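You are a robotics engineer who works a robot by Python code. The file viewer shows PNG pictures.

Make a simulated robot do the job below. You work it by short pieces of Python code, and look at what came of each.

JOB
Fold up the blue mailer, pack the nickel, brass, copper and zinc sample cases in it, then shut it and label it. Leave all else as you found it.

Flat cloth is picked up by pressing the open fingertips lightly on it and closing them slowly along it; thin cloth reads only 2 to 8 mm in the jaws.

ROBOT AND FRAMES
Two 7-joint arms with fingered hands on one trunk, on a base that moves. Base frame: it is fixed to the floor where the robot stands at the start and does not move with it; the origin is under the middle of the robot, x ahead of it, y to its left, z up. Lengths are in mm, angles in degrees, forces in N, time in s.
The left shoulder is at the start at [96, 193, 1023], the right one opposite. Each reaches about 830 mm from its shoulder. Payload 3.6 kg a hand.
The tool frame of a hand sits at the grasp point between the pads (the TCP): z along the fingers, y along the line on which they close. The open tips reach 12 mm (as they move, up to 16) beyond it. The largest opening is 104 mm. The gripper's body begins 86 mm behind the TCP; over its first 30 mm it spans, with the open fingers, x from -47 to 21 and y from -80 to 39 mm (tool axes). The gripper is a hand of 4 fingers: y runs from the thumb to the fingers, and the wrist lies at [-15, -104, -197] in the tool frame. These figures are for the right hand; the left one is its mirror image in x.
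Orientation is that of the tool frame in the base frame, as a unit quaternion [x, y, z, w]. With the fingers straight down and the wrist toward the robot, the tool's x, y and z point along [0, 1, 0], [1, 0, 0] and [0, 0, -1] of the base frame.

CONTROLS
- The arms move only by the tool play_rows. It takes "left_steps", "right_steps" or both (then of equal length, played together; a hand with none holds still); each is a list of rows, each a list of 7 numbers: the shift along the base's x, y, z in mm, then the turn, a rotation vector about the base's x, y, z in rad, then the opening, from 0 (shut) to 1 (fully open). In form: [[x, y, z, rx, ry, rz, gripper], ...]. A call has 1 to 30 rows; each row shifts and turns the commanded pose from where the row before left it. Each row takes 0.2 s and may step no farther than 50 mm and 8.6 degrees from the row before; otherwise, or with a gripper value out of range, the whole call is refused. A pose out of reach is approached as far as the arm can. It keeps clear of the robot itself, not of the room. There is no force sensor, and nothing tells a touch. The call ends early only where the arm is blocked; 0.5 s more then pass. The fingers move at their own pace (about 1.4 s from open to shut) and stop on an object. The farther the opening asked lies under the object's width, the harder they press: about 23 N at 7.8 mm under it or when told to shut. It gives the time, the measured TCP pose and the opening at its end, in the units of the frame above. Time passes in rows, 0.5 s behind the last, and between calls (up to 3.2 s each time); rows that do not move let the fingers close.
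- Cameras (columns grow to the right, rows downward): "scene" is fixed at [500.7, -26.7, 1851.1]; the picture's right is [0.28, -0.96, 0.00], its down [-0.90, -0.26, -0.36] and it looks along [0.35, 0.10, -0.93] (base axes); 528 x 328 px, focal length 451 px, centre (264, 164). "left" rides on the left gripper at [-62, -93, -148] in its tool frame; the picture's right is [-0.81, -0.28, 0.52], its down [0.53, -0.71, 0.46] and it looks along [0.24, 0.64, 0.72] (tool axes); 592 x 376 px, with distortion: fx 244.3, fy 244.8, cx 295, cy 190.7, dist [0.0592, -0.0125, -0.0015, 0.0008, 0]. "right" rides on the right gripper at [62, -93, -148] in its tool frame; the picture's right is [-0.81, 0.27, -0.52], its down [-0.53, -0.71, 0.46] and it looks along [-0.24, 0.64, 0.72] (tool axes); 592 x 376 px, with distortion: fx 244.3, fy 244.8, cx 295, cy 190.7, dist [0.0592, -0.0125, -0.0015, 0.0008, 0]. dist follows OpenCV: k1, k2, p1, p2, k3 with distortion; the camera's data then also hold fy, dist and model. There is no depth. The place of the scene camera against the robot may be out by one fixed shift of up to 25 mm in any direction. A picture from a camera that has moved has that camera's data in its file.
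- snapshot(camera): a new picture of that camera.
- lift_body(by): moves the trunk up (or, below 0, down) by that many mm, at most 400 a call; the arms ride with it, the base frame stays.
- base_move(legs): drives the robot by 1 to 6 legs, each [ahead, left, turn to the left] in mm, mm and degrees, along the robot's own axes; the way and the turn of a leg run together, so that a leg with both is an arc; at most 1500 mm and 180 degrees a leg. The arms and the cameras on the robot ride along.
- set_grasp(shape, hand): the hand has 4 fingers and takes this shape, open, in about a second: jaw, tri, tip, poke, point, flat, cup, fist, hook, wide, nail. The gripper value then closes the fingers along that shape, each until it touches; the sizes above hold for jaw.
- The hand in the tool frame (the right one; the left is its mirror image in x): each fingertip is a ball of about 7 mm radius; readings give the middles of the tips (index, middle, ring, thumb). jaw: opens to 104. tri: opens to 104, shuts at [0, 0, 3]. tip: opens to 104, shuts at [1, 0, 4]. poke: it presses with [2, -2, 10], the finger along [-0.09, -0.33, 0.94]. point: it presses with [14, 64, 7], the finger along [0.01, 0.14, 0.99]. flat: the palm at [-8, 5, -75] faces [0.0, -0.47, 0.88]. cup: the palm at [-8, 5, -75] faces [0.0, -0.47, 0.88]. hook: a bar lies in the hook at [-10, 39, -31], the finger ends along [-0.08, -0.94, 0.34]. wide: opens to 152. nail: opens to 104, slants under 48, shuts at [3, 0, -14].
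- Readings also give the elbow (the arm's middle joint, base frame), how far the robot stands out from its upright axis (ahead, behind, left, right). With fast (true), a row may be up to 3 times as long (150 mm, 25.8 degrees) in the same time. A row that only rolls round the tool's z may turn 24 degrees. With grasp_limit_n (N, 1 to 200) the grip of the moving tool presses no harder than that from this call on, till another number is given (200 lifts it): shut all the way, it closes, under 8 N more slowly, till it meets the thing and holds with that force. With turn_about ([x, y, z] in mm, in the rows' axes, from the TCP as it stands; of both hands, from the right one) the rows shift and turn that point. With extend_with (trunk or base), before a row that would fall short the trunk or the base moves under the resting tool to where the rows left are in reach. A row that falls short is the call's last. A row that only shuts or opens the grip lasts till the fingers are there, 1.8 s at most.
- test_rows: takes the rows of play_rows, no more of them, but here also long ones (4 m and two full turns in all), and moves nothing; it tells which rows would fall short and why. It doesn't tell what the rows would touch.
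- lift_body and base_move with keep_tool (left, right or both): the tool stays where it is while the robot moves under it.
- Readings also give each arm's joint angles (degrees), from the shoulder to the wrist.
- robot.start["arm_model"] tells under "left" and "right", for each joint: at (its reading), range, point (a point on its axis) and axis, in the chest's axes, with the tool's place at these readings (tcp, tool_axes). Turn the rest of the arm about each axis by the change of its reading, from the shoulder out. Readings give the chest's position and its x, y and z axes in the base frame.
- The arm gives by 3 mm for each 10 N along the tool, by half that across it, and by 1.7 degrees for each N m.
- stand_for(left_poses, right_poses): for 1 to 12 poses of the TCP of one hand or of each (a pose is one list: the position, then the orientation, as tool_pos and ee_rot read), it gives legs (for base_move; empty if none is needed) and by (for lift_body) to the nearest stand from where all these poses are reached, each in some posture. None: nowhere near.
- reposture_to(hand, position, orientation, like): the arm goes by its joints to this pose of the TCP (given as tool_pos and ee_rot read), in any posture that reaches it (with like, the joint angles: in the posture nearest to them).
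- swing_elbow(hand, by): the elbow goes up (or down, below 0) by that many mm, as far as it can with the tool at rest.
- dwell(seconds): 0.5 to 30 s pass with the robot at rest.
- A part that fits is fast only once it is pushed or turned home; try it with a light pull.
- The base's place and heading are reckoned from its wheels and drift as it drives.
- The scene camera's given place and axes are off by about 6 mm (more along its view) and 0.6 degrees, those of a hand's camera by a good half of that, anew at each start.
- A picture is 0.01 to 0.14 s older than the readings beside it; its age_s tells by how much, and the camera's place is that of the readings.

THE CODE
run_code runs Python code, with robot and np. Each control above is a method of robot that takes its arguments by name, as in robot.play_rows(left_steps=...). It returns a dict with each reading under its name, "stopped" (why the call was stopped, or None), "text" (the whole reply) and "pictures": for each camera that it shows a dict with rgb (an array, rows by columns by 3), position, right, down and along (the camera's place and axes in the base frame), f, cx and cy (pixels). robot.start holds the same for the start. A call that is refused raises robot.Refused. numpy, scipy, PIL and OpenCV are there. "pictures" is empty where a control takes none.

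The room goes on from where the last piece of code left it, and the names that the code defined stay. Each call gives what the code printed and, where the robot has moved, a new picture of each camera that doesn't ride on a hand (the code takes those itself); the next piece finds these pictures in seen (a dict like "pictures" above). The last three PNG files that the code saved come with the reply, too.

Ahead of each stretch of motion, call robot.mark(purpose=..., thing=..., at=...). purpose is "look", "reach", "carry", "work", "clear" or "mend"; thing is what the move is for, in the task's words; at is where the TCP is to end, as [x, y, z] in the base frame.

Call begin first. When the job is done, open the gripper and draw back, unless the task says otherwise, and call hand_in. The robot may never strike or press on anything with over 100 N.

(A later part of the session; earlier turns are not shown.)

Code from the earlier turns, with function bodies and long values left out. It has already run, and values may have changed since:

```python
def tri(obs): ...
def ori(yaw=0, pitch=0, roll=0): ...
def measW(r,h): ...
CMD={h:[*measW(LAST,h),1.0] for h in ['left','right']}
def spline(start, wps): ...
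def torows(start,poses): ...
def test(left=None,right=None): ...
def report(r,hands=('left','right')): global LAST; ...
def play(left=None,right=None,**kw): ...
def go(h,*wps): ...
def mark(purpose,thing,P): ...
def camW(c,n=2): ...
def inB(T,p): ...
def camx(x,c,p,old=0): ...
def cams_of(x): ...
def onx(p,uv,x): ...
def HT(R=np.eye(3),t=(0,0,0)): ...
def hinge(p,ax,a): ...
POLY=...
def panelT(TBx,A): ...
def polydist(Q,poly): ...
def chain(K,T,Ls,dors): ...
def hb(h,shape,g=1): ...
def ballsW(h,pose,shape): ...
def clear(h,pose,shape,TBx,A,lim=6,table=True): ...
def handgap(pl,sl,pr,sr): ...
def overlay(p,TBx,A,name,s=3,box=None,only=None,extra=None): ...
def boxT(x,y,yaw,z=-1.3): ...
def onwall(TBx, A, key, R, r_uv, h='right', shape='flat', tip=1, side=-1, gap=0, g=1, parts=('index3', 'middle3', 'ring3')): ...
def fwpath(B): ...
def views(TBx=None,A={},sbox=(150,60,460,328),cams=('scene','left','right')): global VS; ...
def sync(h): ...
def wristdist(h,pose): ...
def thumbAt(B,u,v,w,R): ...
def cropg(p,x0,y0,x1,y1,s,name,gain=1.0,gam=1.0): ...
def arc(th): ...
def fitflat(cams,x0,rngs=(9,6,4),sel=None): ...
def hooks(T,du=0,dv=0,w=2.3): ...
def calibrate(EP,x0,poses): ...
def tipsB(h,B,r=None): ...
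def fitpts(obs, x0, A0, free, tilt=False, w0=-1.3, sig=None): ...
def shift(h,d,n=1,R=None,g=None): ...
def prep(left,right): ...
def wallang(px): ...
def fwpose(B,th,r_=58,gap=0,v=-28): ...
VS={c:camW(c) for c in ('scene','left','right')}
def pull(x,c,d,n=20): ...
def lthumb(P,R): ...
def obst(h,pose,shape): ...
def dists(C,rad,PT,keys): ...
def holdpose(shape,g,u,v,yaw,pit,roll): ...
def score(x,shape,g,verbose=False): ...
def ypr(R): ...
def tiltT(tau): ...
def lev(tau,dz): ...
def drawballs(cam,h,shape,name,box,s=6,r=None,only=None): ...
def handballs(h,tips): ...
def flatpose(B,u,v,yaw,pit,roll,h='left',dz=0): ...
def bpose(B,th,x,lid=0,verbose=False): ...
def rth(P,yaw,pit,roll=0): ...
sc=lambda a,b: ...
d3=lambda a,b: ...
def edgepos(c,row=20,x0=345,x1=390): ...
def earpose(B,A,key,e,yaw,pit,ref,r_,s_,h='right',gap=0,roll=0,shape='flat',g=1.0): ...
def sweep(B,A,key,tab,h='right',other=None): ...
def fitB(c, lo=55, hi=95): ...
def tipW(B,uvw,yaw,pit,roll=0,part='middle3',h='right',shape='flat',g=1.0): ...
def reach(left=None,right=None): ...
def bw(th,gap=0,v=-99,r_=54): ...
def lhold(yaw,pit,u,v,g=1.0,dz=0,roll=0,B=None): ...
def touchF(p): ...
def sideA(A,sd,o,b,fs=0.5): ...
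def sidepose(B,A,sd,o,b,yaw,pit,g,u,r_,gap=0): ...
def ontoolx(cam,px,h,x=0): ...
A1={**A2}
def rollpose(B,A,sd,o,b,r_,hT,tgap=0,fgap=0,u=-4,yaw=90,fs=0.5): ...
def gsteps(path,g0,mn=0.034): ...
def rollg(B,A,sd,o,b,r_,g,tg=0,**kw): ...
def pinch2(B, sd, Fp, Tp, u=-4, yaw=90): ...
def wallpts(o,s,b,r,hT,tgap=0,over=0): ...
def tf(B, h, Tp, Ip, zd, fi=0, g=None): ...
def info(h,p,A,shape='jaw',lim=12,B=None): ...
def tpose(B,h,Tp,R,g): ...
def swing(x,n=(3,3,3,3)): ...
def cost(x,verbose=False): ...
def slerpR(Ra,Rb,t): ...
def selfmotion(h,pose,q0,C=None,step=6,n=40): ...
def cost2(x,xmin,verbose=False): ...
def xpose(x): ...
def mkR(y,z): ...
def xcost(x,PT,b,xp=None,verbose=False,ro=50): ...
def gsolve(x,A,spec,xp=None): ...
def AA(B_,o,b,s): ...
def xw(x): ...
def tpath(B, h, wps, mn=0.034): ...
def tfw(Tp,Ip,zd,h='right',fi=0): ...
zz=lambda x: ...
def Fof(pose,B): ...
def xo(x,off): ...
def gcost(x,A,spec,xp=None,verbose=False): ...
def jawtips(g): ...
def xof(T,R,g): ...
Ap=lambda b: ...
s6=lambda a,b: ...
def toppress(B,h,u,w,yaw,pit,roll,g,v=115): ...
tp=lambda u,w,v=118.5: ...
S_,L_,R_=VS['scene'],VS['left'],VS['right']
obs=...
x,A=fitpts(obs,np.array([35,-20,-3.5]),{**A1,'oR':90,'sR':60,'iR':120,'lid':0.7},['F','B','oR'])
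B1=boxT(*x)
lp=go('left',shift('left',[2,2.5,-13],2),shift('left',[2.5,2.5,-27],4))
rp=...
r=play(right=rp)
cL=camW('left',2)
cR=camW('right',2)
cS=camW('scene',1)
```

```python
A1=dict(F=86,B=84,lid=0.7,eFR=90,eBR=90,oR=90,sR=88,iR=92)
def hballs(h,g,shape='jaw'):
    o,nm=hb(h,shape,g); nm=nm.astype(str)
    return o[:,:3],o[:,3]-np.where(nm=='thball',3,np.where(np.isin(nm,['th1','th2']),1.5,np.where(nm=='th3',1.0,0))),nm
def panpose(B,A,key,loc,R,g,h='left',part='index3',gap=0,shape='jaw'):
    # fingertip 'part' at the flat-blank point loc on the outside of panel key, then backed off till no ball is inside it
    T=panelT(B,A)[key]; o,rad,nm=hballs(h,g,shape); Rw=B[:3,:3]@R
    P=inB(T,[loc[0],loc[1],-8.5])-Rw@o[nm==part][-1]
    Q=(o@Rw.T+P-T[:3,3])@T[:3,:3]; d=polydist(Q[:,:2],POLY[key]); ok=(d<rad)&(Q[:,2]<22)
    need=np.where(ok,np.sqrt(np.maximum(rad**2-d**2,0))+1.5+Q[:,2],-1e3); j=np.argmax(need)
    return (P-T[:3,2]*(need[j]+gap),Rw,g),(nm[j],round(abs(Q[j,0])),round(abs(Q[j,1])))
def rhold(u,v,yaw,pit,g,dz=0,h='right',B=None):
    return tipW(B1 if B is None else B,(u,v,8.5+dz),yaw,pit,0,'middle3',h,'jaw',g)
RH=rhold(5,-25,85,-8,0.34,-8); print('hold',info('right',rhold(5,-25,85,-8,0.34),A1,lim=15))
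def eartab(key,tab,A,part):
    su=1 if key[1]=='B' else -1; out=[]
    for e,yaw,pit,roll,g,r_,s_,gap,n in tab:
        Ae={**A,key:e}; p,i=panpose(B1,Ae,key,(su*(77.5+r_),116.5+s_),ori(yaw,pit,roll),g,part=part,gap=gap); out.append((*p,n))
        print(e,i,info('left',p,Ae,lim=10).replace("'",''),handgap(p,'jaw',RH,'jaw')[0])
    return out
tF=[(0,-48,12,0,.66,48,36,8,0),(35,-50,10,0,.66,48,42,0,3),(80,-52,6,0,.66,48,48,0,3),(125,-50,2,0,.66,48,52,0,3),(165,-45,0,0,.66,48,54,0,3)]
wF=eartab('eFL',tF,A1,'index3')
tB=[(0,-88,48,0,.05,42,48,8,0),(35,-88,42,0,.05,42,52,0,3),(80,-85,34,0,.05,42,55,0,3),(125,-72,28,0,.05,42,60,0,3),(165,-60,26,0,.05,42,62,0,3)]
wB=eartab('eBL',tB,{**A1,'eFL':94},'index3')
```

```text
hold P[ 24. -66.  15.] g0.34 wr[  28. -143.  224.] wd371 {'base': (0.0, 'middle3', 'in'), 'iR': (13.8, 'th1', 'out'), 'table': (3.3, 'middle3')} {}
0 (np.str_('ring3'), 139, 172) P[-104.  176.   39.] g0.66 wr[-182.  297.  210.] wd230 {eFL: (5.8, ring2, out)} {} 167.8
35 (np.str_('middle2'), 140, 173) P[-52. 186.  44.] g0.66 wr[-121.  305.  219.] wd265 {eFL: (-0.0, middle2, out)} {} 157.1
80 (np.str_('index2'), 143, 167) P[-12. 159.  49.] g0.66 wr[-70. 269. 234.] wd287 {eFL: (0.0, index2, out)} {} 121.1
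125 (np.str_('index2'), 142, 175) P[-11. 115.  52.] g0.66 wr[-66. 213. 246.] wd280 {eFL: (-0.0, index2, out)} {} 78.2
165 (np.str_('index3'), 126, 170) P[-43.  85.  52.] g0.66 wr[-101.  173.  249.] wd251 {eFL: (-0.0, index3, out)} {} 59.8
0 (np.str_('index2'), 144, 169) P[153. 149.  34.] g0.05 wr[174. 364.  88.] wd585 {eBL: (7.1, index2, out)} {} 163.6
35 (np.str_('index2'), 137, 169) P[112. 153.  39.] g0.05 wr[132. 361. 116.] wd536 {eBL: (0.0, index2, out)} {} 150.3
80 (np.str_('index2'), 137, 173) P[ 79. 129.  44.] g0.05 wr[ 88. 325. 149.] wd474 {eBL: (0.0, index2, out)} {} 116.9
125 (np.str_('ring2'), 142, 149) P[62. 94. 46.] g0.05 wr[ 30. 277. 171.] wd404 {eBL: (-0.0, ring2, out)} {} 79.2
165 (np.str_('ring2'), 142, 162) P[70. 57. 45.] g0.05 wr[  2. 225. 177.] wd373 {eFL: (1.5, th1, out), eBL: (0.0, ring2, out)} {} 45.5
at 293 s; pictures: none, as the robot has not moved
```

```python
tF=[(0,-80,30,0,.2,48,40,8,0),(35,-80,27,0,.2,48,46,0,3),(80,-80,24,0,.2,48,50,0,3),(125,-80,22,0,.2,48,54,0,3),(166,-82,20,0,.2,48,56,0,3)]
wF=eartab('eFL',tF,A1,'middle3')
tB=[(0,-86,44,0,.2,46,48,8,0),(35,-88,38,0,.2,46,52,0,3),(80,-88,30,0,.2,46,55,0,3),(125,-84,24,0,.2,46,56,0,3),(166,-80,20,0,.2,46,58,0,3)]
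wB=eartab('eBL',tB,{**A1,'eFL':94},'middle3')
up=shift('left',[-6,12,34],2)
look=(*tipW(B1,(-50,20,128),-50,14,0,'middle3','left','jaw',0.5),5)
lp1=go('left',up,look)
lp2=spline(lp1[-1],[(*tipW(B1,(-112,130,112),-74,26,0,'middle3','left','jaw',0.25),4),(*wF[0][:3],4)]+wF[1:])
for k,p in enumerate(lp1+lp2[:8]):
    c=clear('left',p,'jaw',B1,A1,lim=8)
    print(k,wristdist('left',p),c)
print(reach(left=lp1+lp2))
```

```text
0 (np.str_('ring2'), 153, 155) P[-86. 160.  39.] g0.20 wr[-93. 349. 157.] wd339 {eFL: (7.8, ring2, out)} {} 160.8
35 (np.str_('ring2'), 145, 170) P[-45. 171.  43.] g0.20 wr[-51. 354. 171.] wd361 {eFL: (-0.0, ring2, out)} {} 156.6
80 (np.str_('middle2'), 149, 168) P[ -5. 144.  46.] g0.20 wr[-10. 320. 184.] wd374 {eFL: (-0.0, middle2, out)} {} 121.1
125 (np.str_('index2'), 144, 164) P[  6. 105.  48.] g0.20 wr[  1. 276. 192.] wd369 {eFL: (0.0, index2, out)} {} 81.3
166 (np.str_('index2'), 143, 178) P[-16.  69.  47.] g0.20 wr[-14. 235. 197.] wd349 {F: (5.8, th2, in), eFL: (-0.0, index2, out)} {} 50.1
0 (np.str_('index2'), 146, 168) P[153. 154.  31.] g0.20 wr[166. 365. 101.] wd573 {eBL: (7.7, index2, out)} {} 162.9
35 (np.str_('index2'), 140, 178) P[108. 167.  38.] g0.20 wr[128. 370. 129.] wd528 {eBL: (0.0, index2, out)} {} 157.1
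80 (np.str_('middle2'), 141, 172) P[ 64. 140.  45.] g0.20 wr[ 83. 328. 163.] wd464 {eBL: (0.0, middle2, out)} {} 117.8
125 (np.str_('ring2'), 145, 164) P[ 52. 100.  47.] g0.20 wr[ 59. 276. 185.] wd422 {eBL: (-0.0, ring2, out)} {} 76.8
166 (np.str_('ring2'), 145, 177) P[69. 61. 46.] g0.20 wr[ 65. 227. 196.] wd418 {eBL: (0.0, ring2, out)} {} 42.5
0 341 {'oR': (7.6, 'index3', 'out'), 'sR': (4.5, 'middle3', 'out'), 'iR': (5.8, 'middle3', 'out')}
1 326 {}
2 302 {}
3 264 {}
4 233 {}
5 220 {}
6 221 {}
7 216 {}
8 223 {}
9 244 {}
10 266 {}
11 286 {}
12 309 {}
13 330 {'eFL': (7.9, 'ring2', 'out')}
14 339 {'eFL': (7.8, 'ring2', 'out')}
left hand would fall short: row 6, 7, 8, 9, 10, 11, 12, 13 (row 6: joint 4 at its end (1 is at the shoulder); short by 14.0 mm and 4.0 degrees; another posture of the arm reaches the last pose; with extend_with the robot looks for
at 293 s; pictures: scene
```

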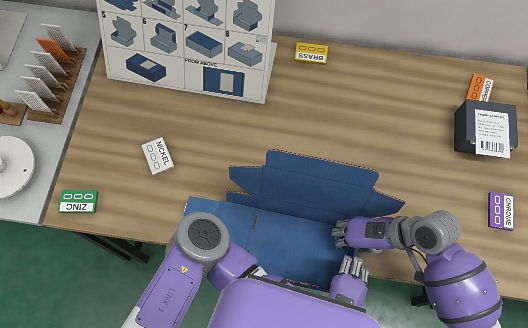

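```python
tF=[(0,-82,32,0,.2,54,40,8,0),(35,-82,28,0,.2,54,46,0,3),(80,-81,24,0,.2,54,50,0,3),(125,-81,22,0,.2,54,54,0,3),(166,-82,20,0,.2,54,56,0,3)]
wF=eartab('eFL',tF,A1,'middle3')
up=shift('left',[4,12,32],2)
look=(*tipW(B1,(10,0,108),-66,10,0,'middle3','left','jaw',0.45),6)
lp1=go('left',up,look)
lp2=spline(lp1[-1],[(*tipW(B1,(-50,120,108),-84,26,0,'middle3','left','jaw',0.3),4),(*tipW(B1,(-108,152,94),-84,32,0,'middle3','left','jaw',0.2),3),(*wF[0][:3],2)]+wF[1:])
for k,p in enumerate(lp1+lp2[:10]):
    print(k,wristdist('left',p),clear('left',p,'jaw',B1,A1,lim=8),handgap(p,'jaw',CMD['right'],'jaw')[0])
print(reach(left=lp1+lp2))
```

```text
0 (np.str_('ring2'), 151, 153) P[-85. 160.  44.] g0.20 wr[-86. 353. 156.] wd347 {eFL: (7.9, ring2, out)} {} 161.7
35 (np.str_('ring2'), 151, 169) P[-44. 171.  48.] g0.20 wr[-44. 356. 173.] wd366 {eFL: (0.0, ring2, out)} {} 156.7
80 (np.str_('middle2'), 148, 167) P[ -5. 144.  52.] g0.20 wr[ -7. 320. 190.] wd373 {eFL: (-0.0, middle2, out)} {} 122.3
125 (np.str_('index2'), 150, 163) P[  5. 105.  54.] g0.20 wr[  3. 276. 198.] wd368 {eFL: (-0.0, index2, out)} {} 83.0
166 (np.str_('index3'), 144, 175) P[-17.  69.  53.] g0.20 wr[-15. 235. 203.] wd345 {F: (5.6, th2, in), eFL: (-0.0, index3, out)} {} 52.0
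0 342 {'F': (6.1, 'th3', 'out'), 'oR': (7.5, 'index3', 'out'), 'sR': (4.7, 'middle3', 'out'), 'iR': (6.0, 'middle3', 'out')} 14.1
1 330 {'F': (3.3, 'th3', 'out')} 11.9
2 315 {'F': (0.2, 'th3', 'out')} 12.9
3 294 {'F': (3.6, 'th3', 'in')} 17.7
4 281 {} 26.5
5 286 {} 40.9
6 305 {} 56.3
7 324 {} 66.0
8 323 {} 90.1
9 328 {} 125.7
10 339 {} 164.0
11 344 {} 191.8
12 339 {} 211.5
13 332 {} 229.5
14 330 {} 240.5
15 338 {'eFL': (7.5, 'ring3', 'out')} 242.7
16 347 {'eFL': (7.9, 'ring2', 'out')} 245.3
17 351 {'eFL': (0.5, 'ring2', 'out')} 245.5
every row is in reach
at 293 s; pictures: scene
```

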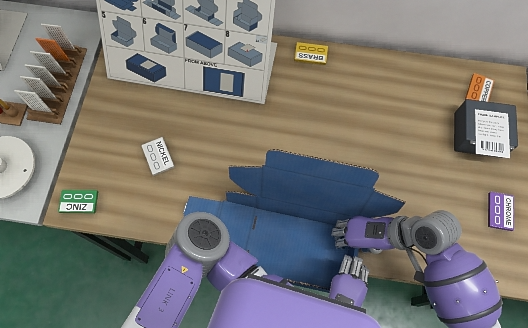

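```python
lp1=go('left',shift('left',[-3,16,48],3),look)
m=min(min([v[0] for v in clear('left',p,'jaw',B1,A1,lim=30).values()]+[30]) for p in lp1[1:]); print(m,min(handgap(p,'jaw',CMD['right'],'jaw')[0] for p in lp1))
if m>5:
    mark('clear','right side wall of the blue mailer',lp1[-1][0])
    r=play(left=lp1); views()
```

```text
10.9 16.8
t 295.5 stopped: None chest [326.5, -60.7, 1195.3]
left W [ 23.72   4.7  104.42] err [ 0.28 -0.7  -0.99] [-0.06  0.04 -0.03] w 47.7 q [123.9, 40.1, -119.6, 125.8, 48.5, -23.9, 40.4] 
   tips [[-5.4, 30.9, 4.3], [11.1, 31.2, 4.3], [26.4, 32.9, 0.1], [0.4, -32.2, 3.2]]
at 295 s; pictures: scene, a.png, b.png, c.png
```

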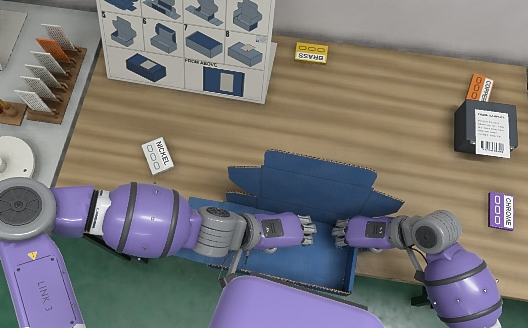

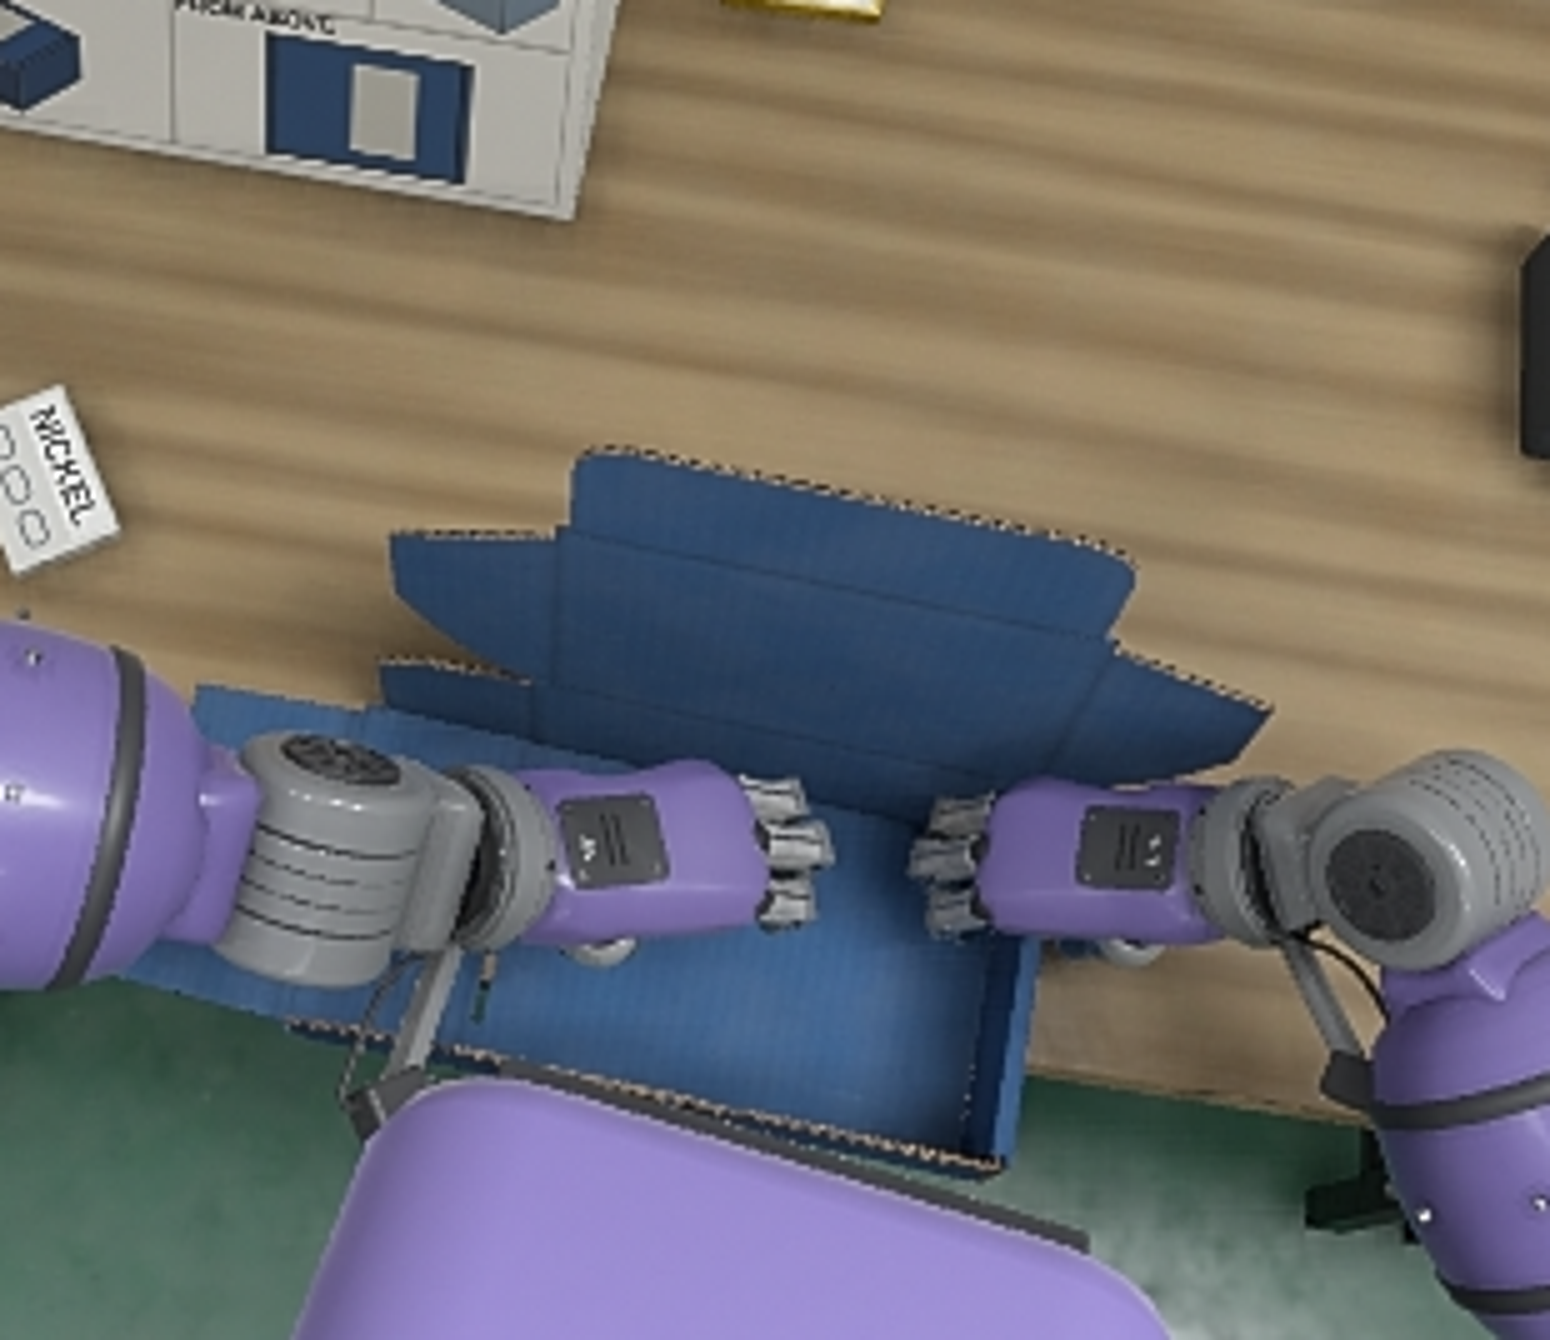

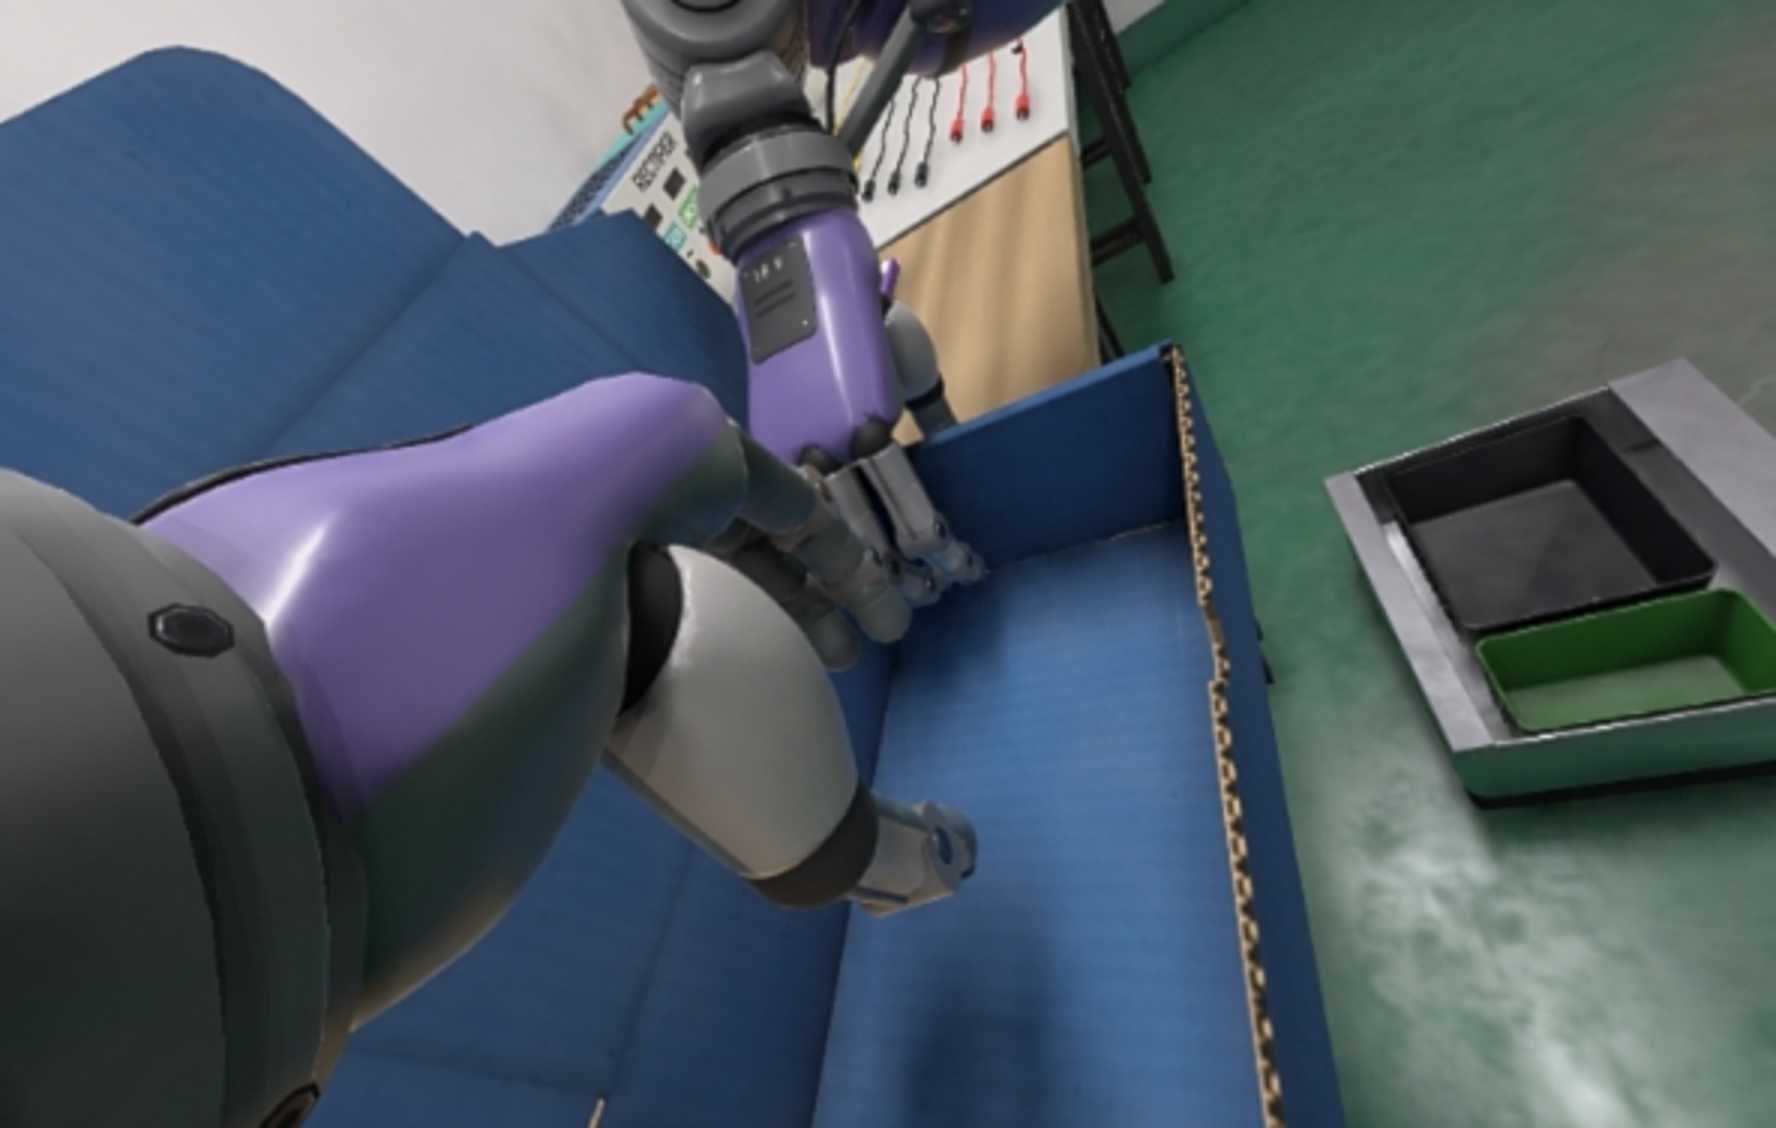

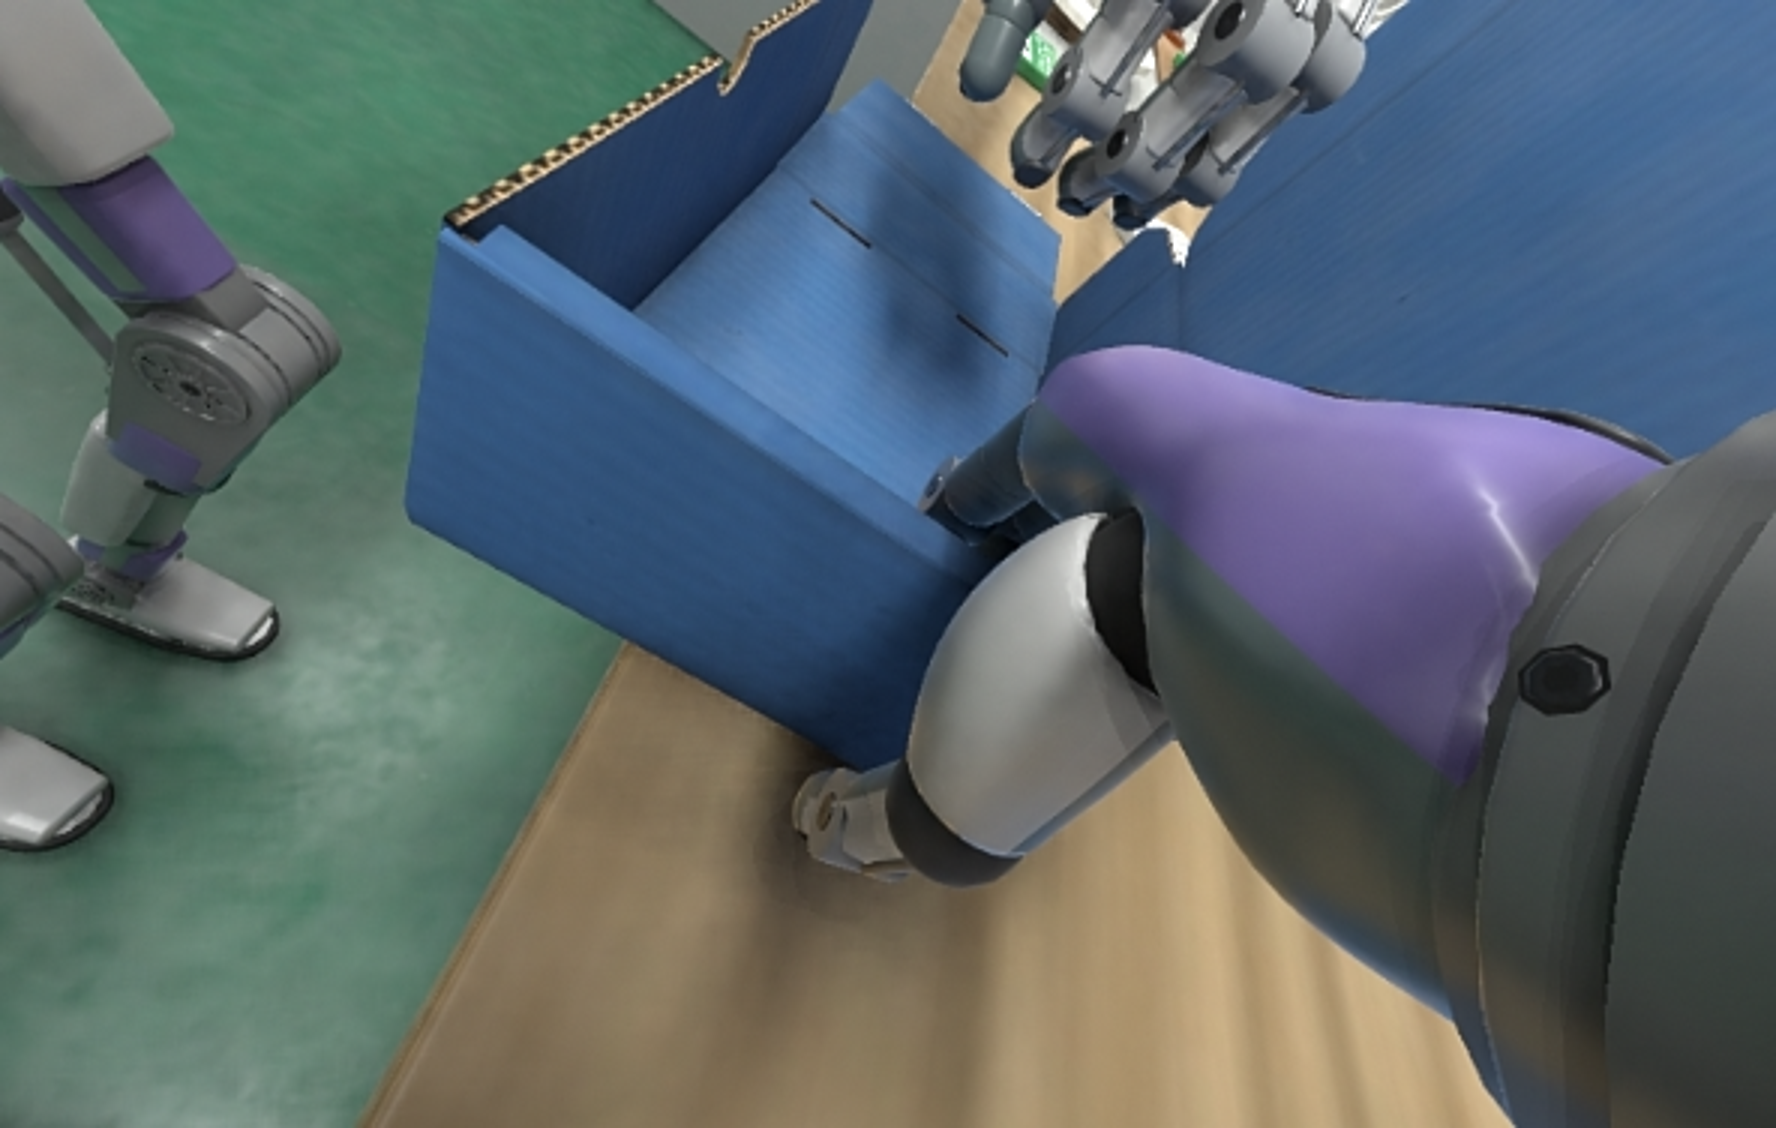

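```python
cL=camW('left',4); cropg(cL,300,105,410,215,11,'a.png',gain=1.7,gam=0.7); cropg(VS['scene'],325,240,365,300,18,'b.png',gain=1.5,gam=0.8)
```

```text
at 295 s; pictures: a.png, b.png
```

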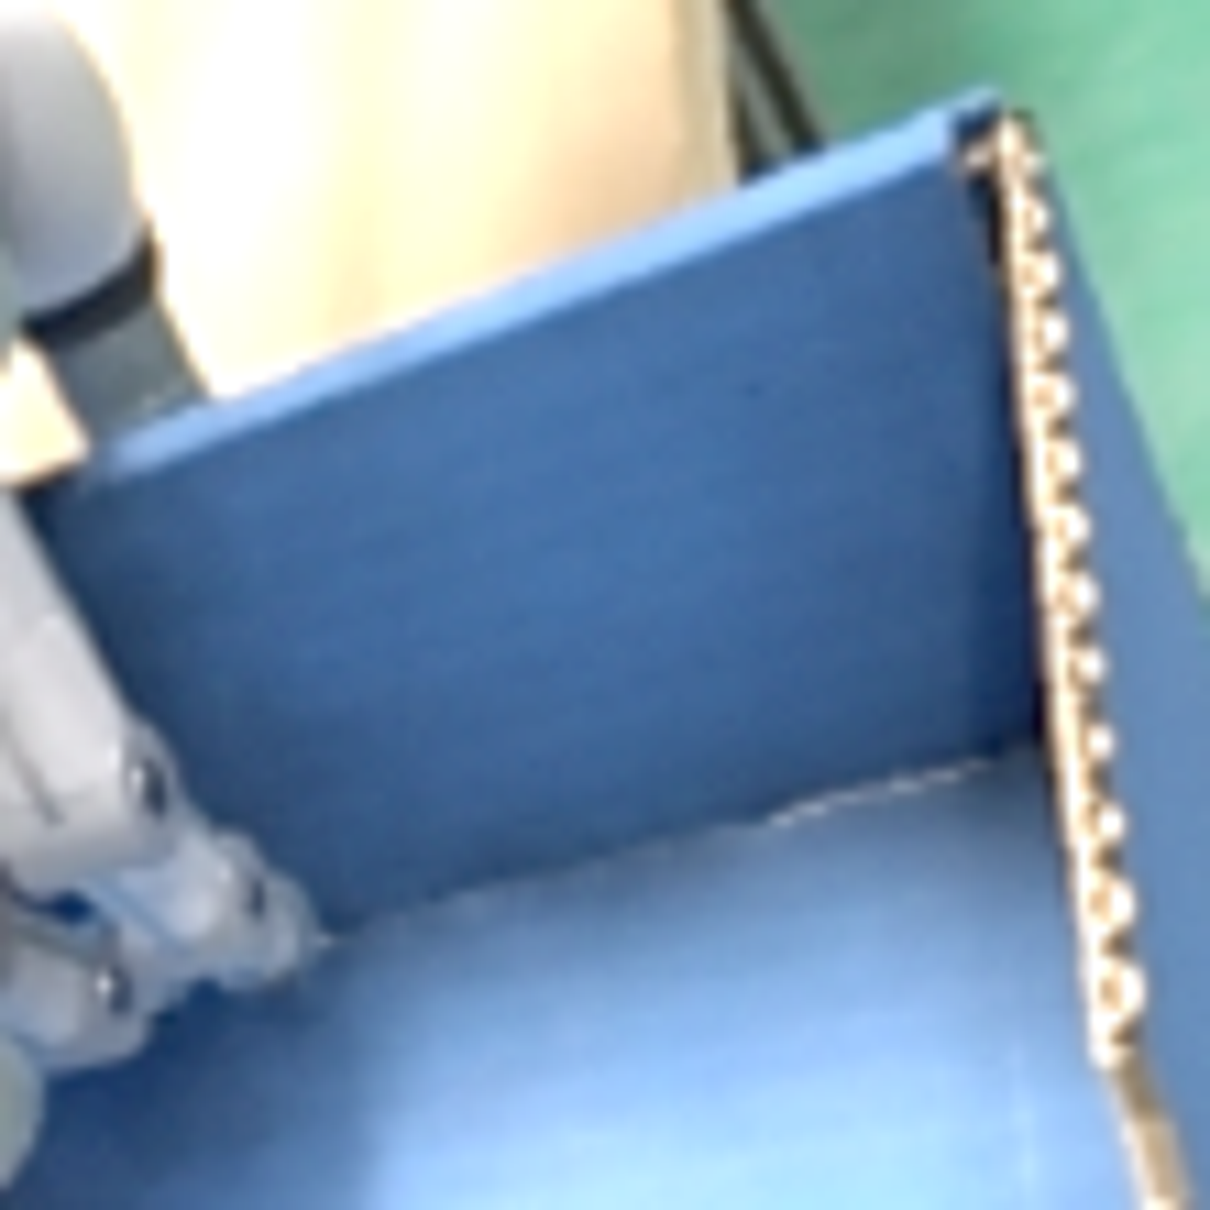

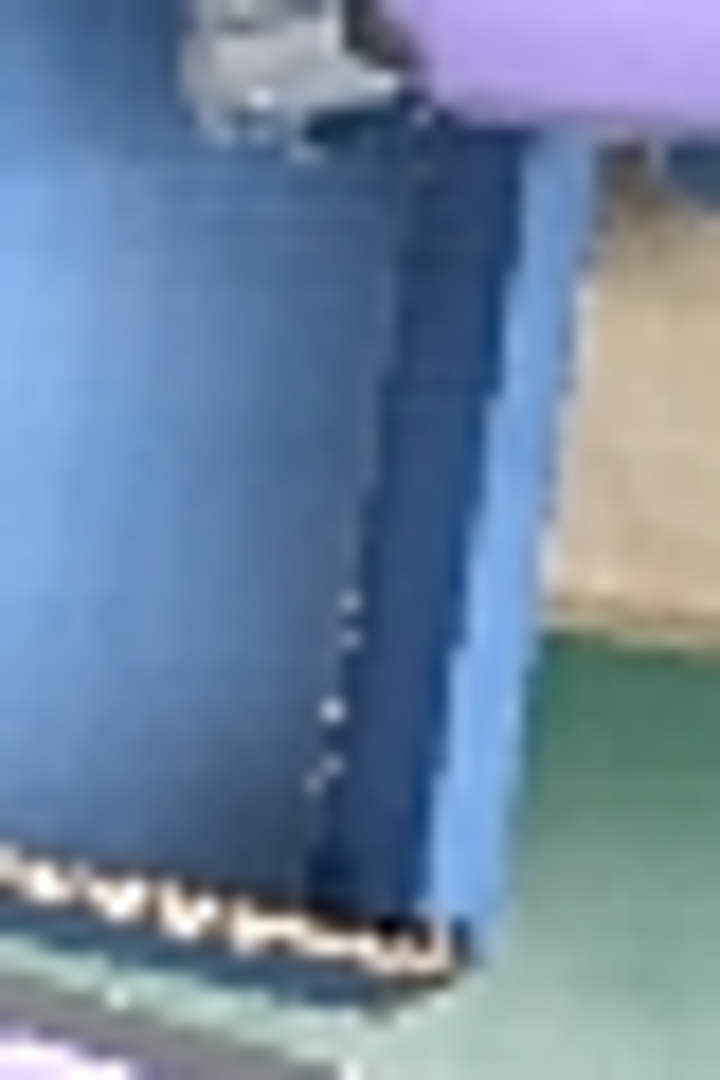

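```python
rp=go('right',shift('right',[-6,3,62],3),(*rhold(10,-55,88,-3,0.34,84),2),(*rhold(5,-27,85,-8,0.34,40),3),(*rhold(5,-25,85,-8,0.34,4),2),(*RH,2))
lpa=go('left',(*tipW(B1,(-50,120,108),-84,26,0,'middle3','left','jaw',0.3),5),(*tipW(B1,(-108,152,94),-84,32,0,'middle3','left','jaw',0.2),4),(*wF[0][:3],3))
for k,(a,b) in enumerate(zip(lpa,rp)): print(k,clear('left',a,'jaw',B1,A1,lim=7),clear('right',b,'jaw',B1,A1,lim=7),handgap(a,'jaw',b,'jaw')[0])
lpb=spline(lpa[-1],wF[1:]); print(reach(left=lpa+lpb,right=rp))
```

```text
0 {} {} 75.2
1 {} {} 96.1
2 {} {} 125.8
3 {} {'sR': (6.8, 'th3', 'out')} 135.9
4 {} {} 131.9
5 {} {} 133.7
6 {} {} 137.5
7 {} {} 146.6
8 {} {} 156.6
9 {} {'base': (4.0, 'middle3', 'in')} 161.0
10 {} {'base': (-4.3, 'middle3', 'in'), 'table': (-1.0, 'middle3')} 162.0
11 {} {'base': (-7.0, 'index3', 'in'), 'table': (-4.7, 'middle3')} 161.7
every row is in reach
at 295 s; pictures: scene
```

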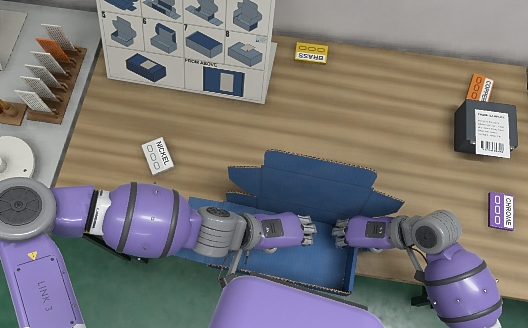

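```python
mark('reach','front left ear of the blue mailer, and a hold on the base',lpa[-1][0])
r=play(left=lpa,right=rp)
c1=camW('left',2); c2=camW('right',2)
mark('work','blue mailer: fold the front left ear in',lpb[-1][0])
r=play(left=lpb)
views(B1,{**A1,'eFL':166})
```

```text
t 298.7 stopped: None chest [325.1, -59.4, 1193.5]
left W [-86.18 163.81  43.12] err [-0.97  3.59 -1.16] [ 0.23 -0.1   0.09] w 22.5 q [104.4, 78.5, -126.6, 120.7, -8.3, 31.8, 50.0] 
   tips [[-6.0, 17.3, 3.9], [11.0, 16.6, 3.4], [26.8, 18.6, 0.3], [0.0, -19.0, 1.6]]
right W [ 24.93 -64.11  12.72] err [1.27 2.18 6.06] [ 1.28 -0.56  0.08] w 35.1 q [52.5, 38.0, -40.2, 115.2, -117.2, 80.2, 148.3] 
   tips [[6.8, 21.1, 2.8], [-11.1, 22.3, 3.3], [-27.4, 25.3, -0.2], [0.2, -24.8, 3.1]]
t 301.6 stopped: None chest [324.8, -59.6, 1194.6]
left W [-17.61  72.48  53.12] err [-1.08  3.71  0.03] [ 0.43 -0.01  0.1 ] w 23.5 q [118.8, 53.4, -131.2, 121.3, -23.0, 9.6, 84.8] 
   tips [[-6.0, 17.3, 3.9], [10.0, 17.2, 2.8], [28.0, 18.0, -0.1], [0.0, -19.0, 1.6]]
at 302 s; pictures: scene, a.png, b.png, c.png
```

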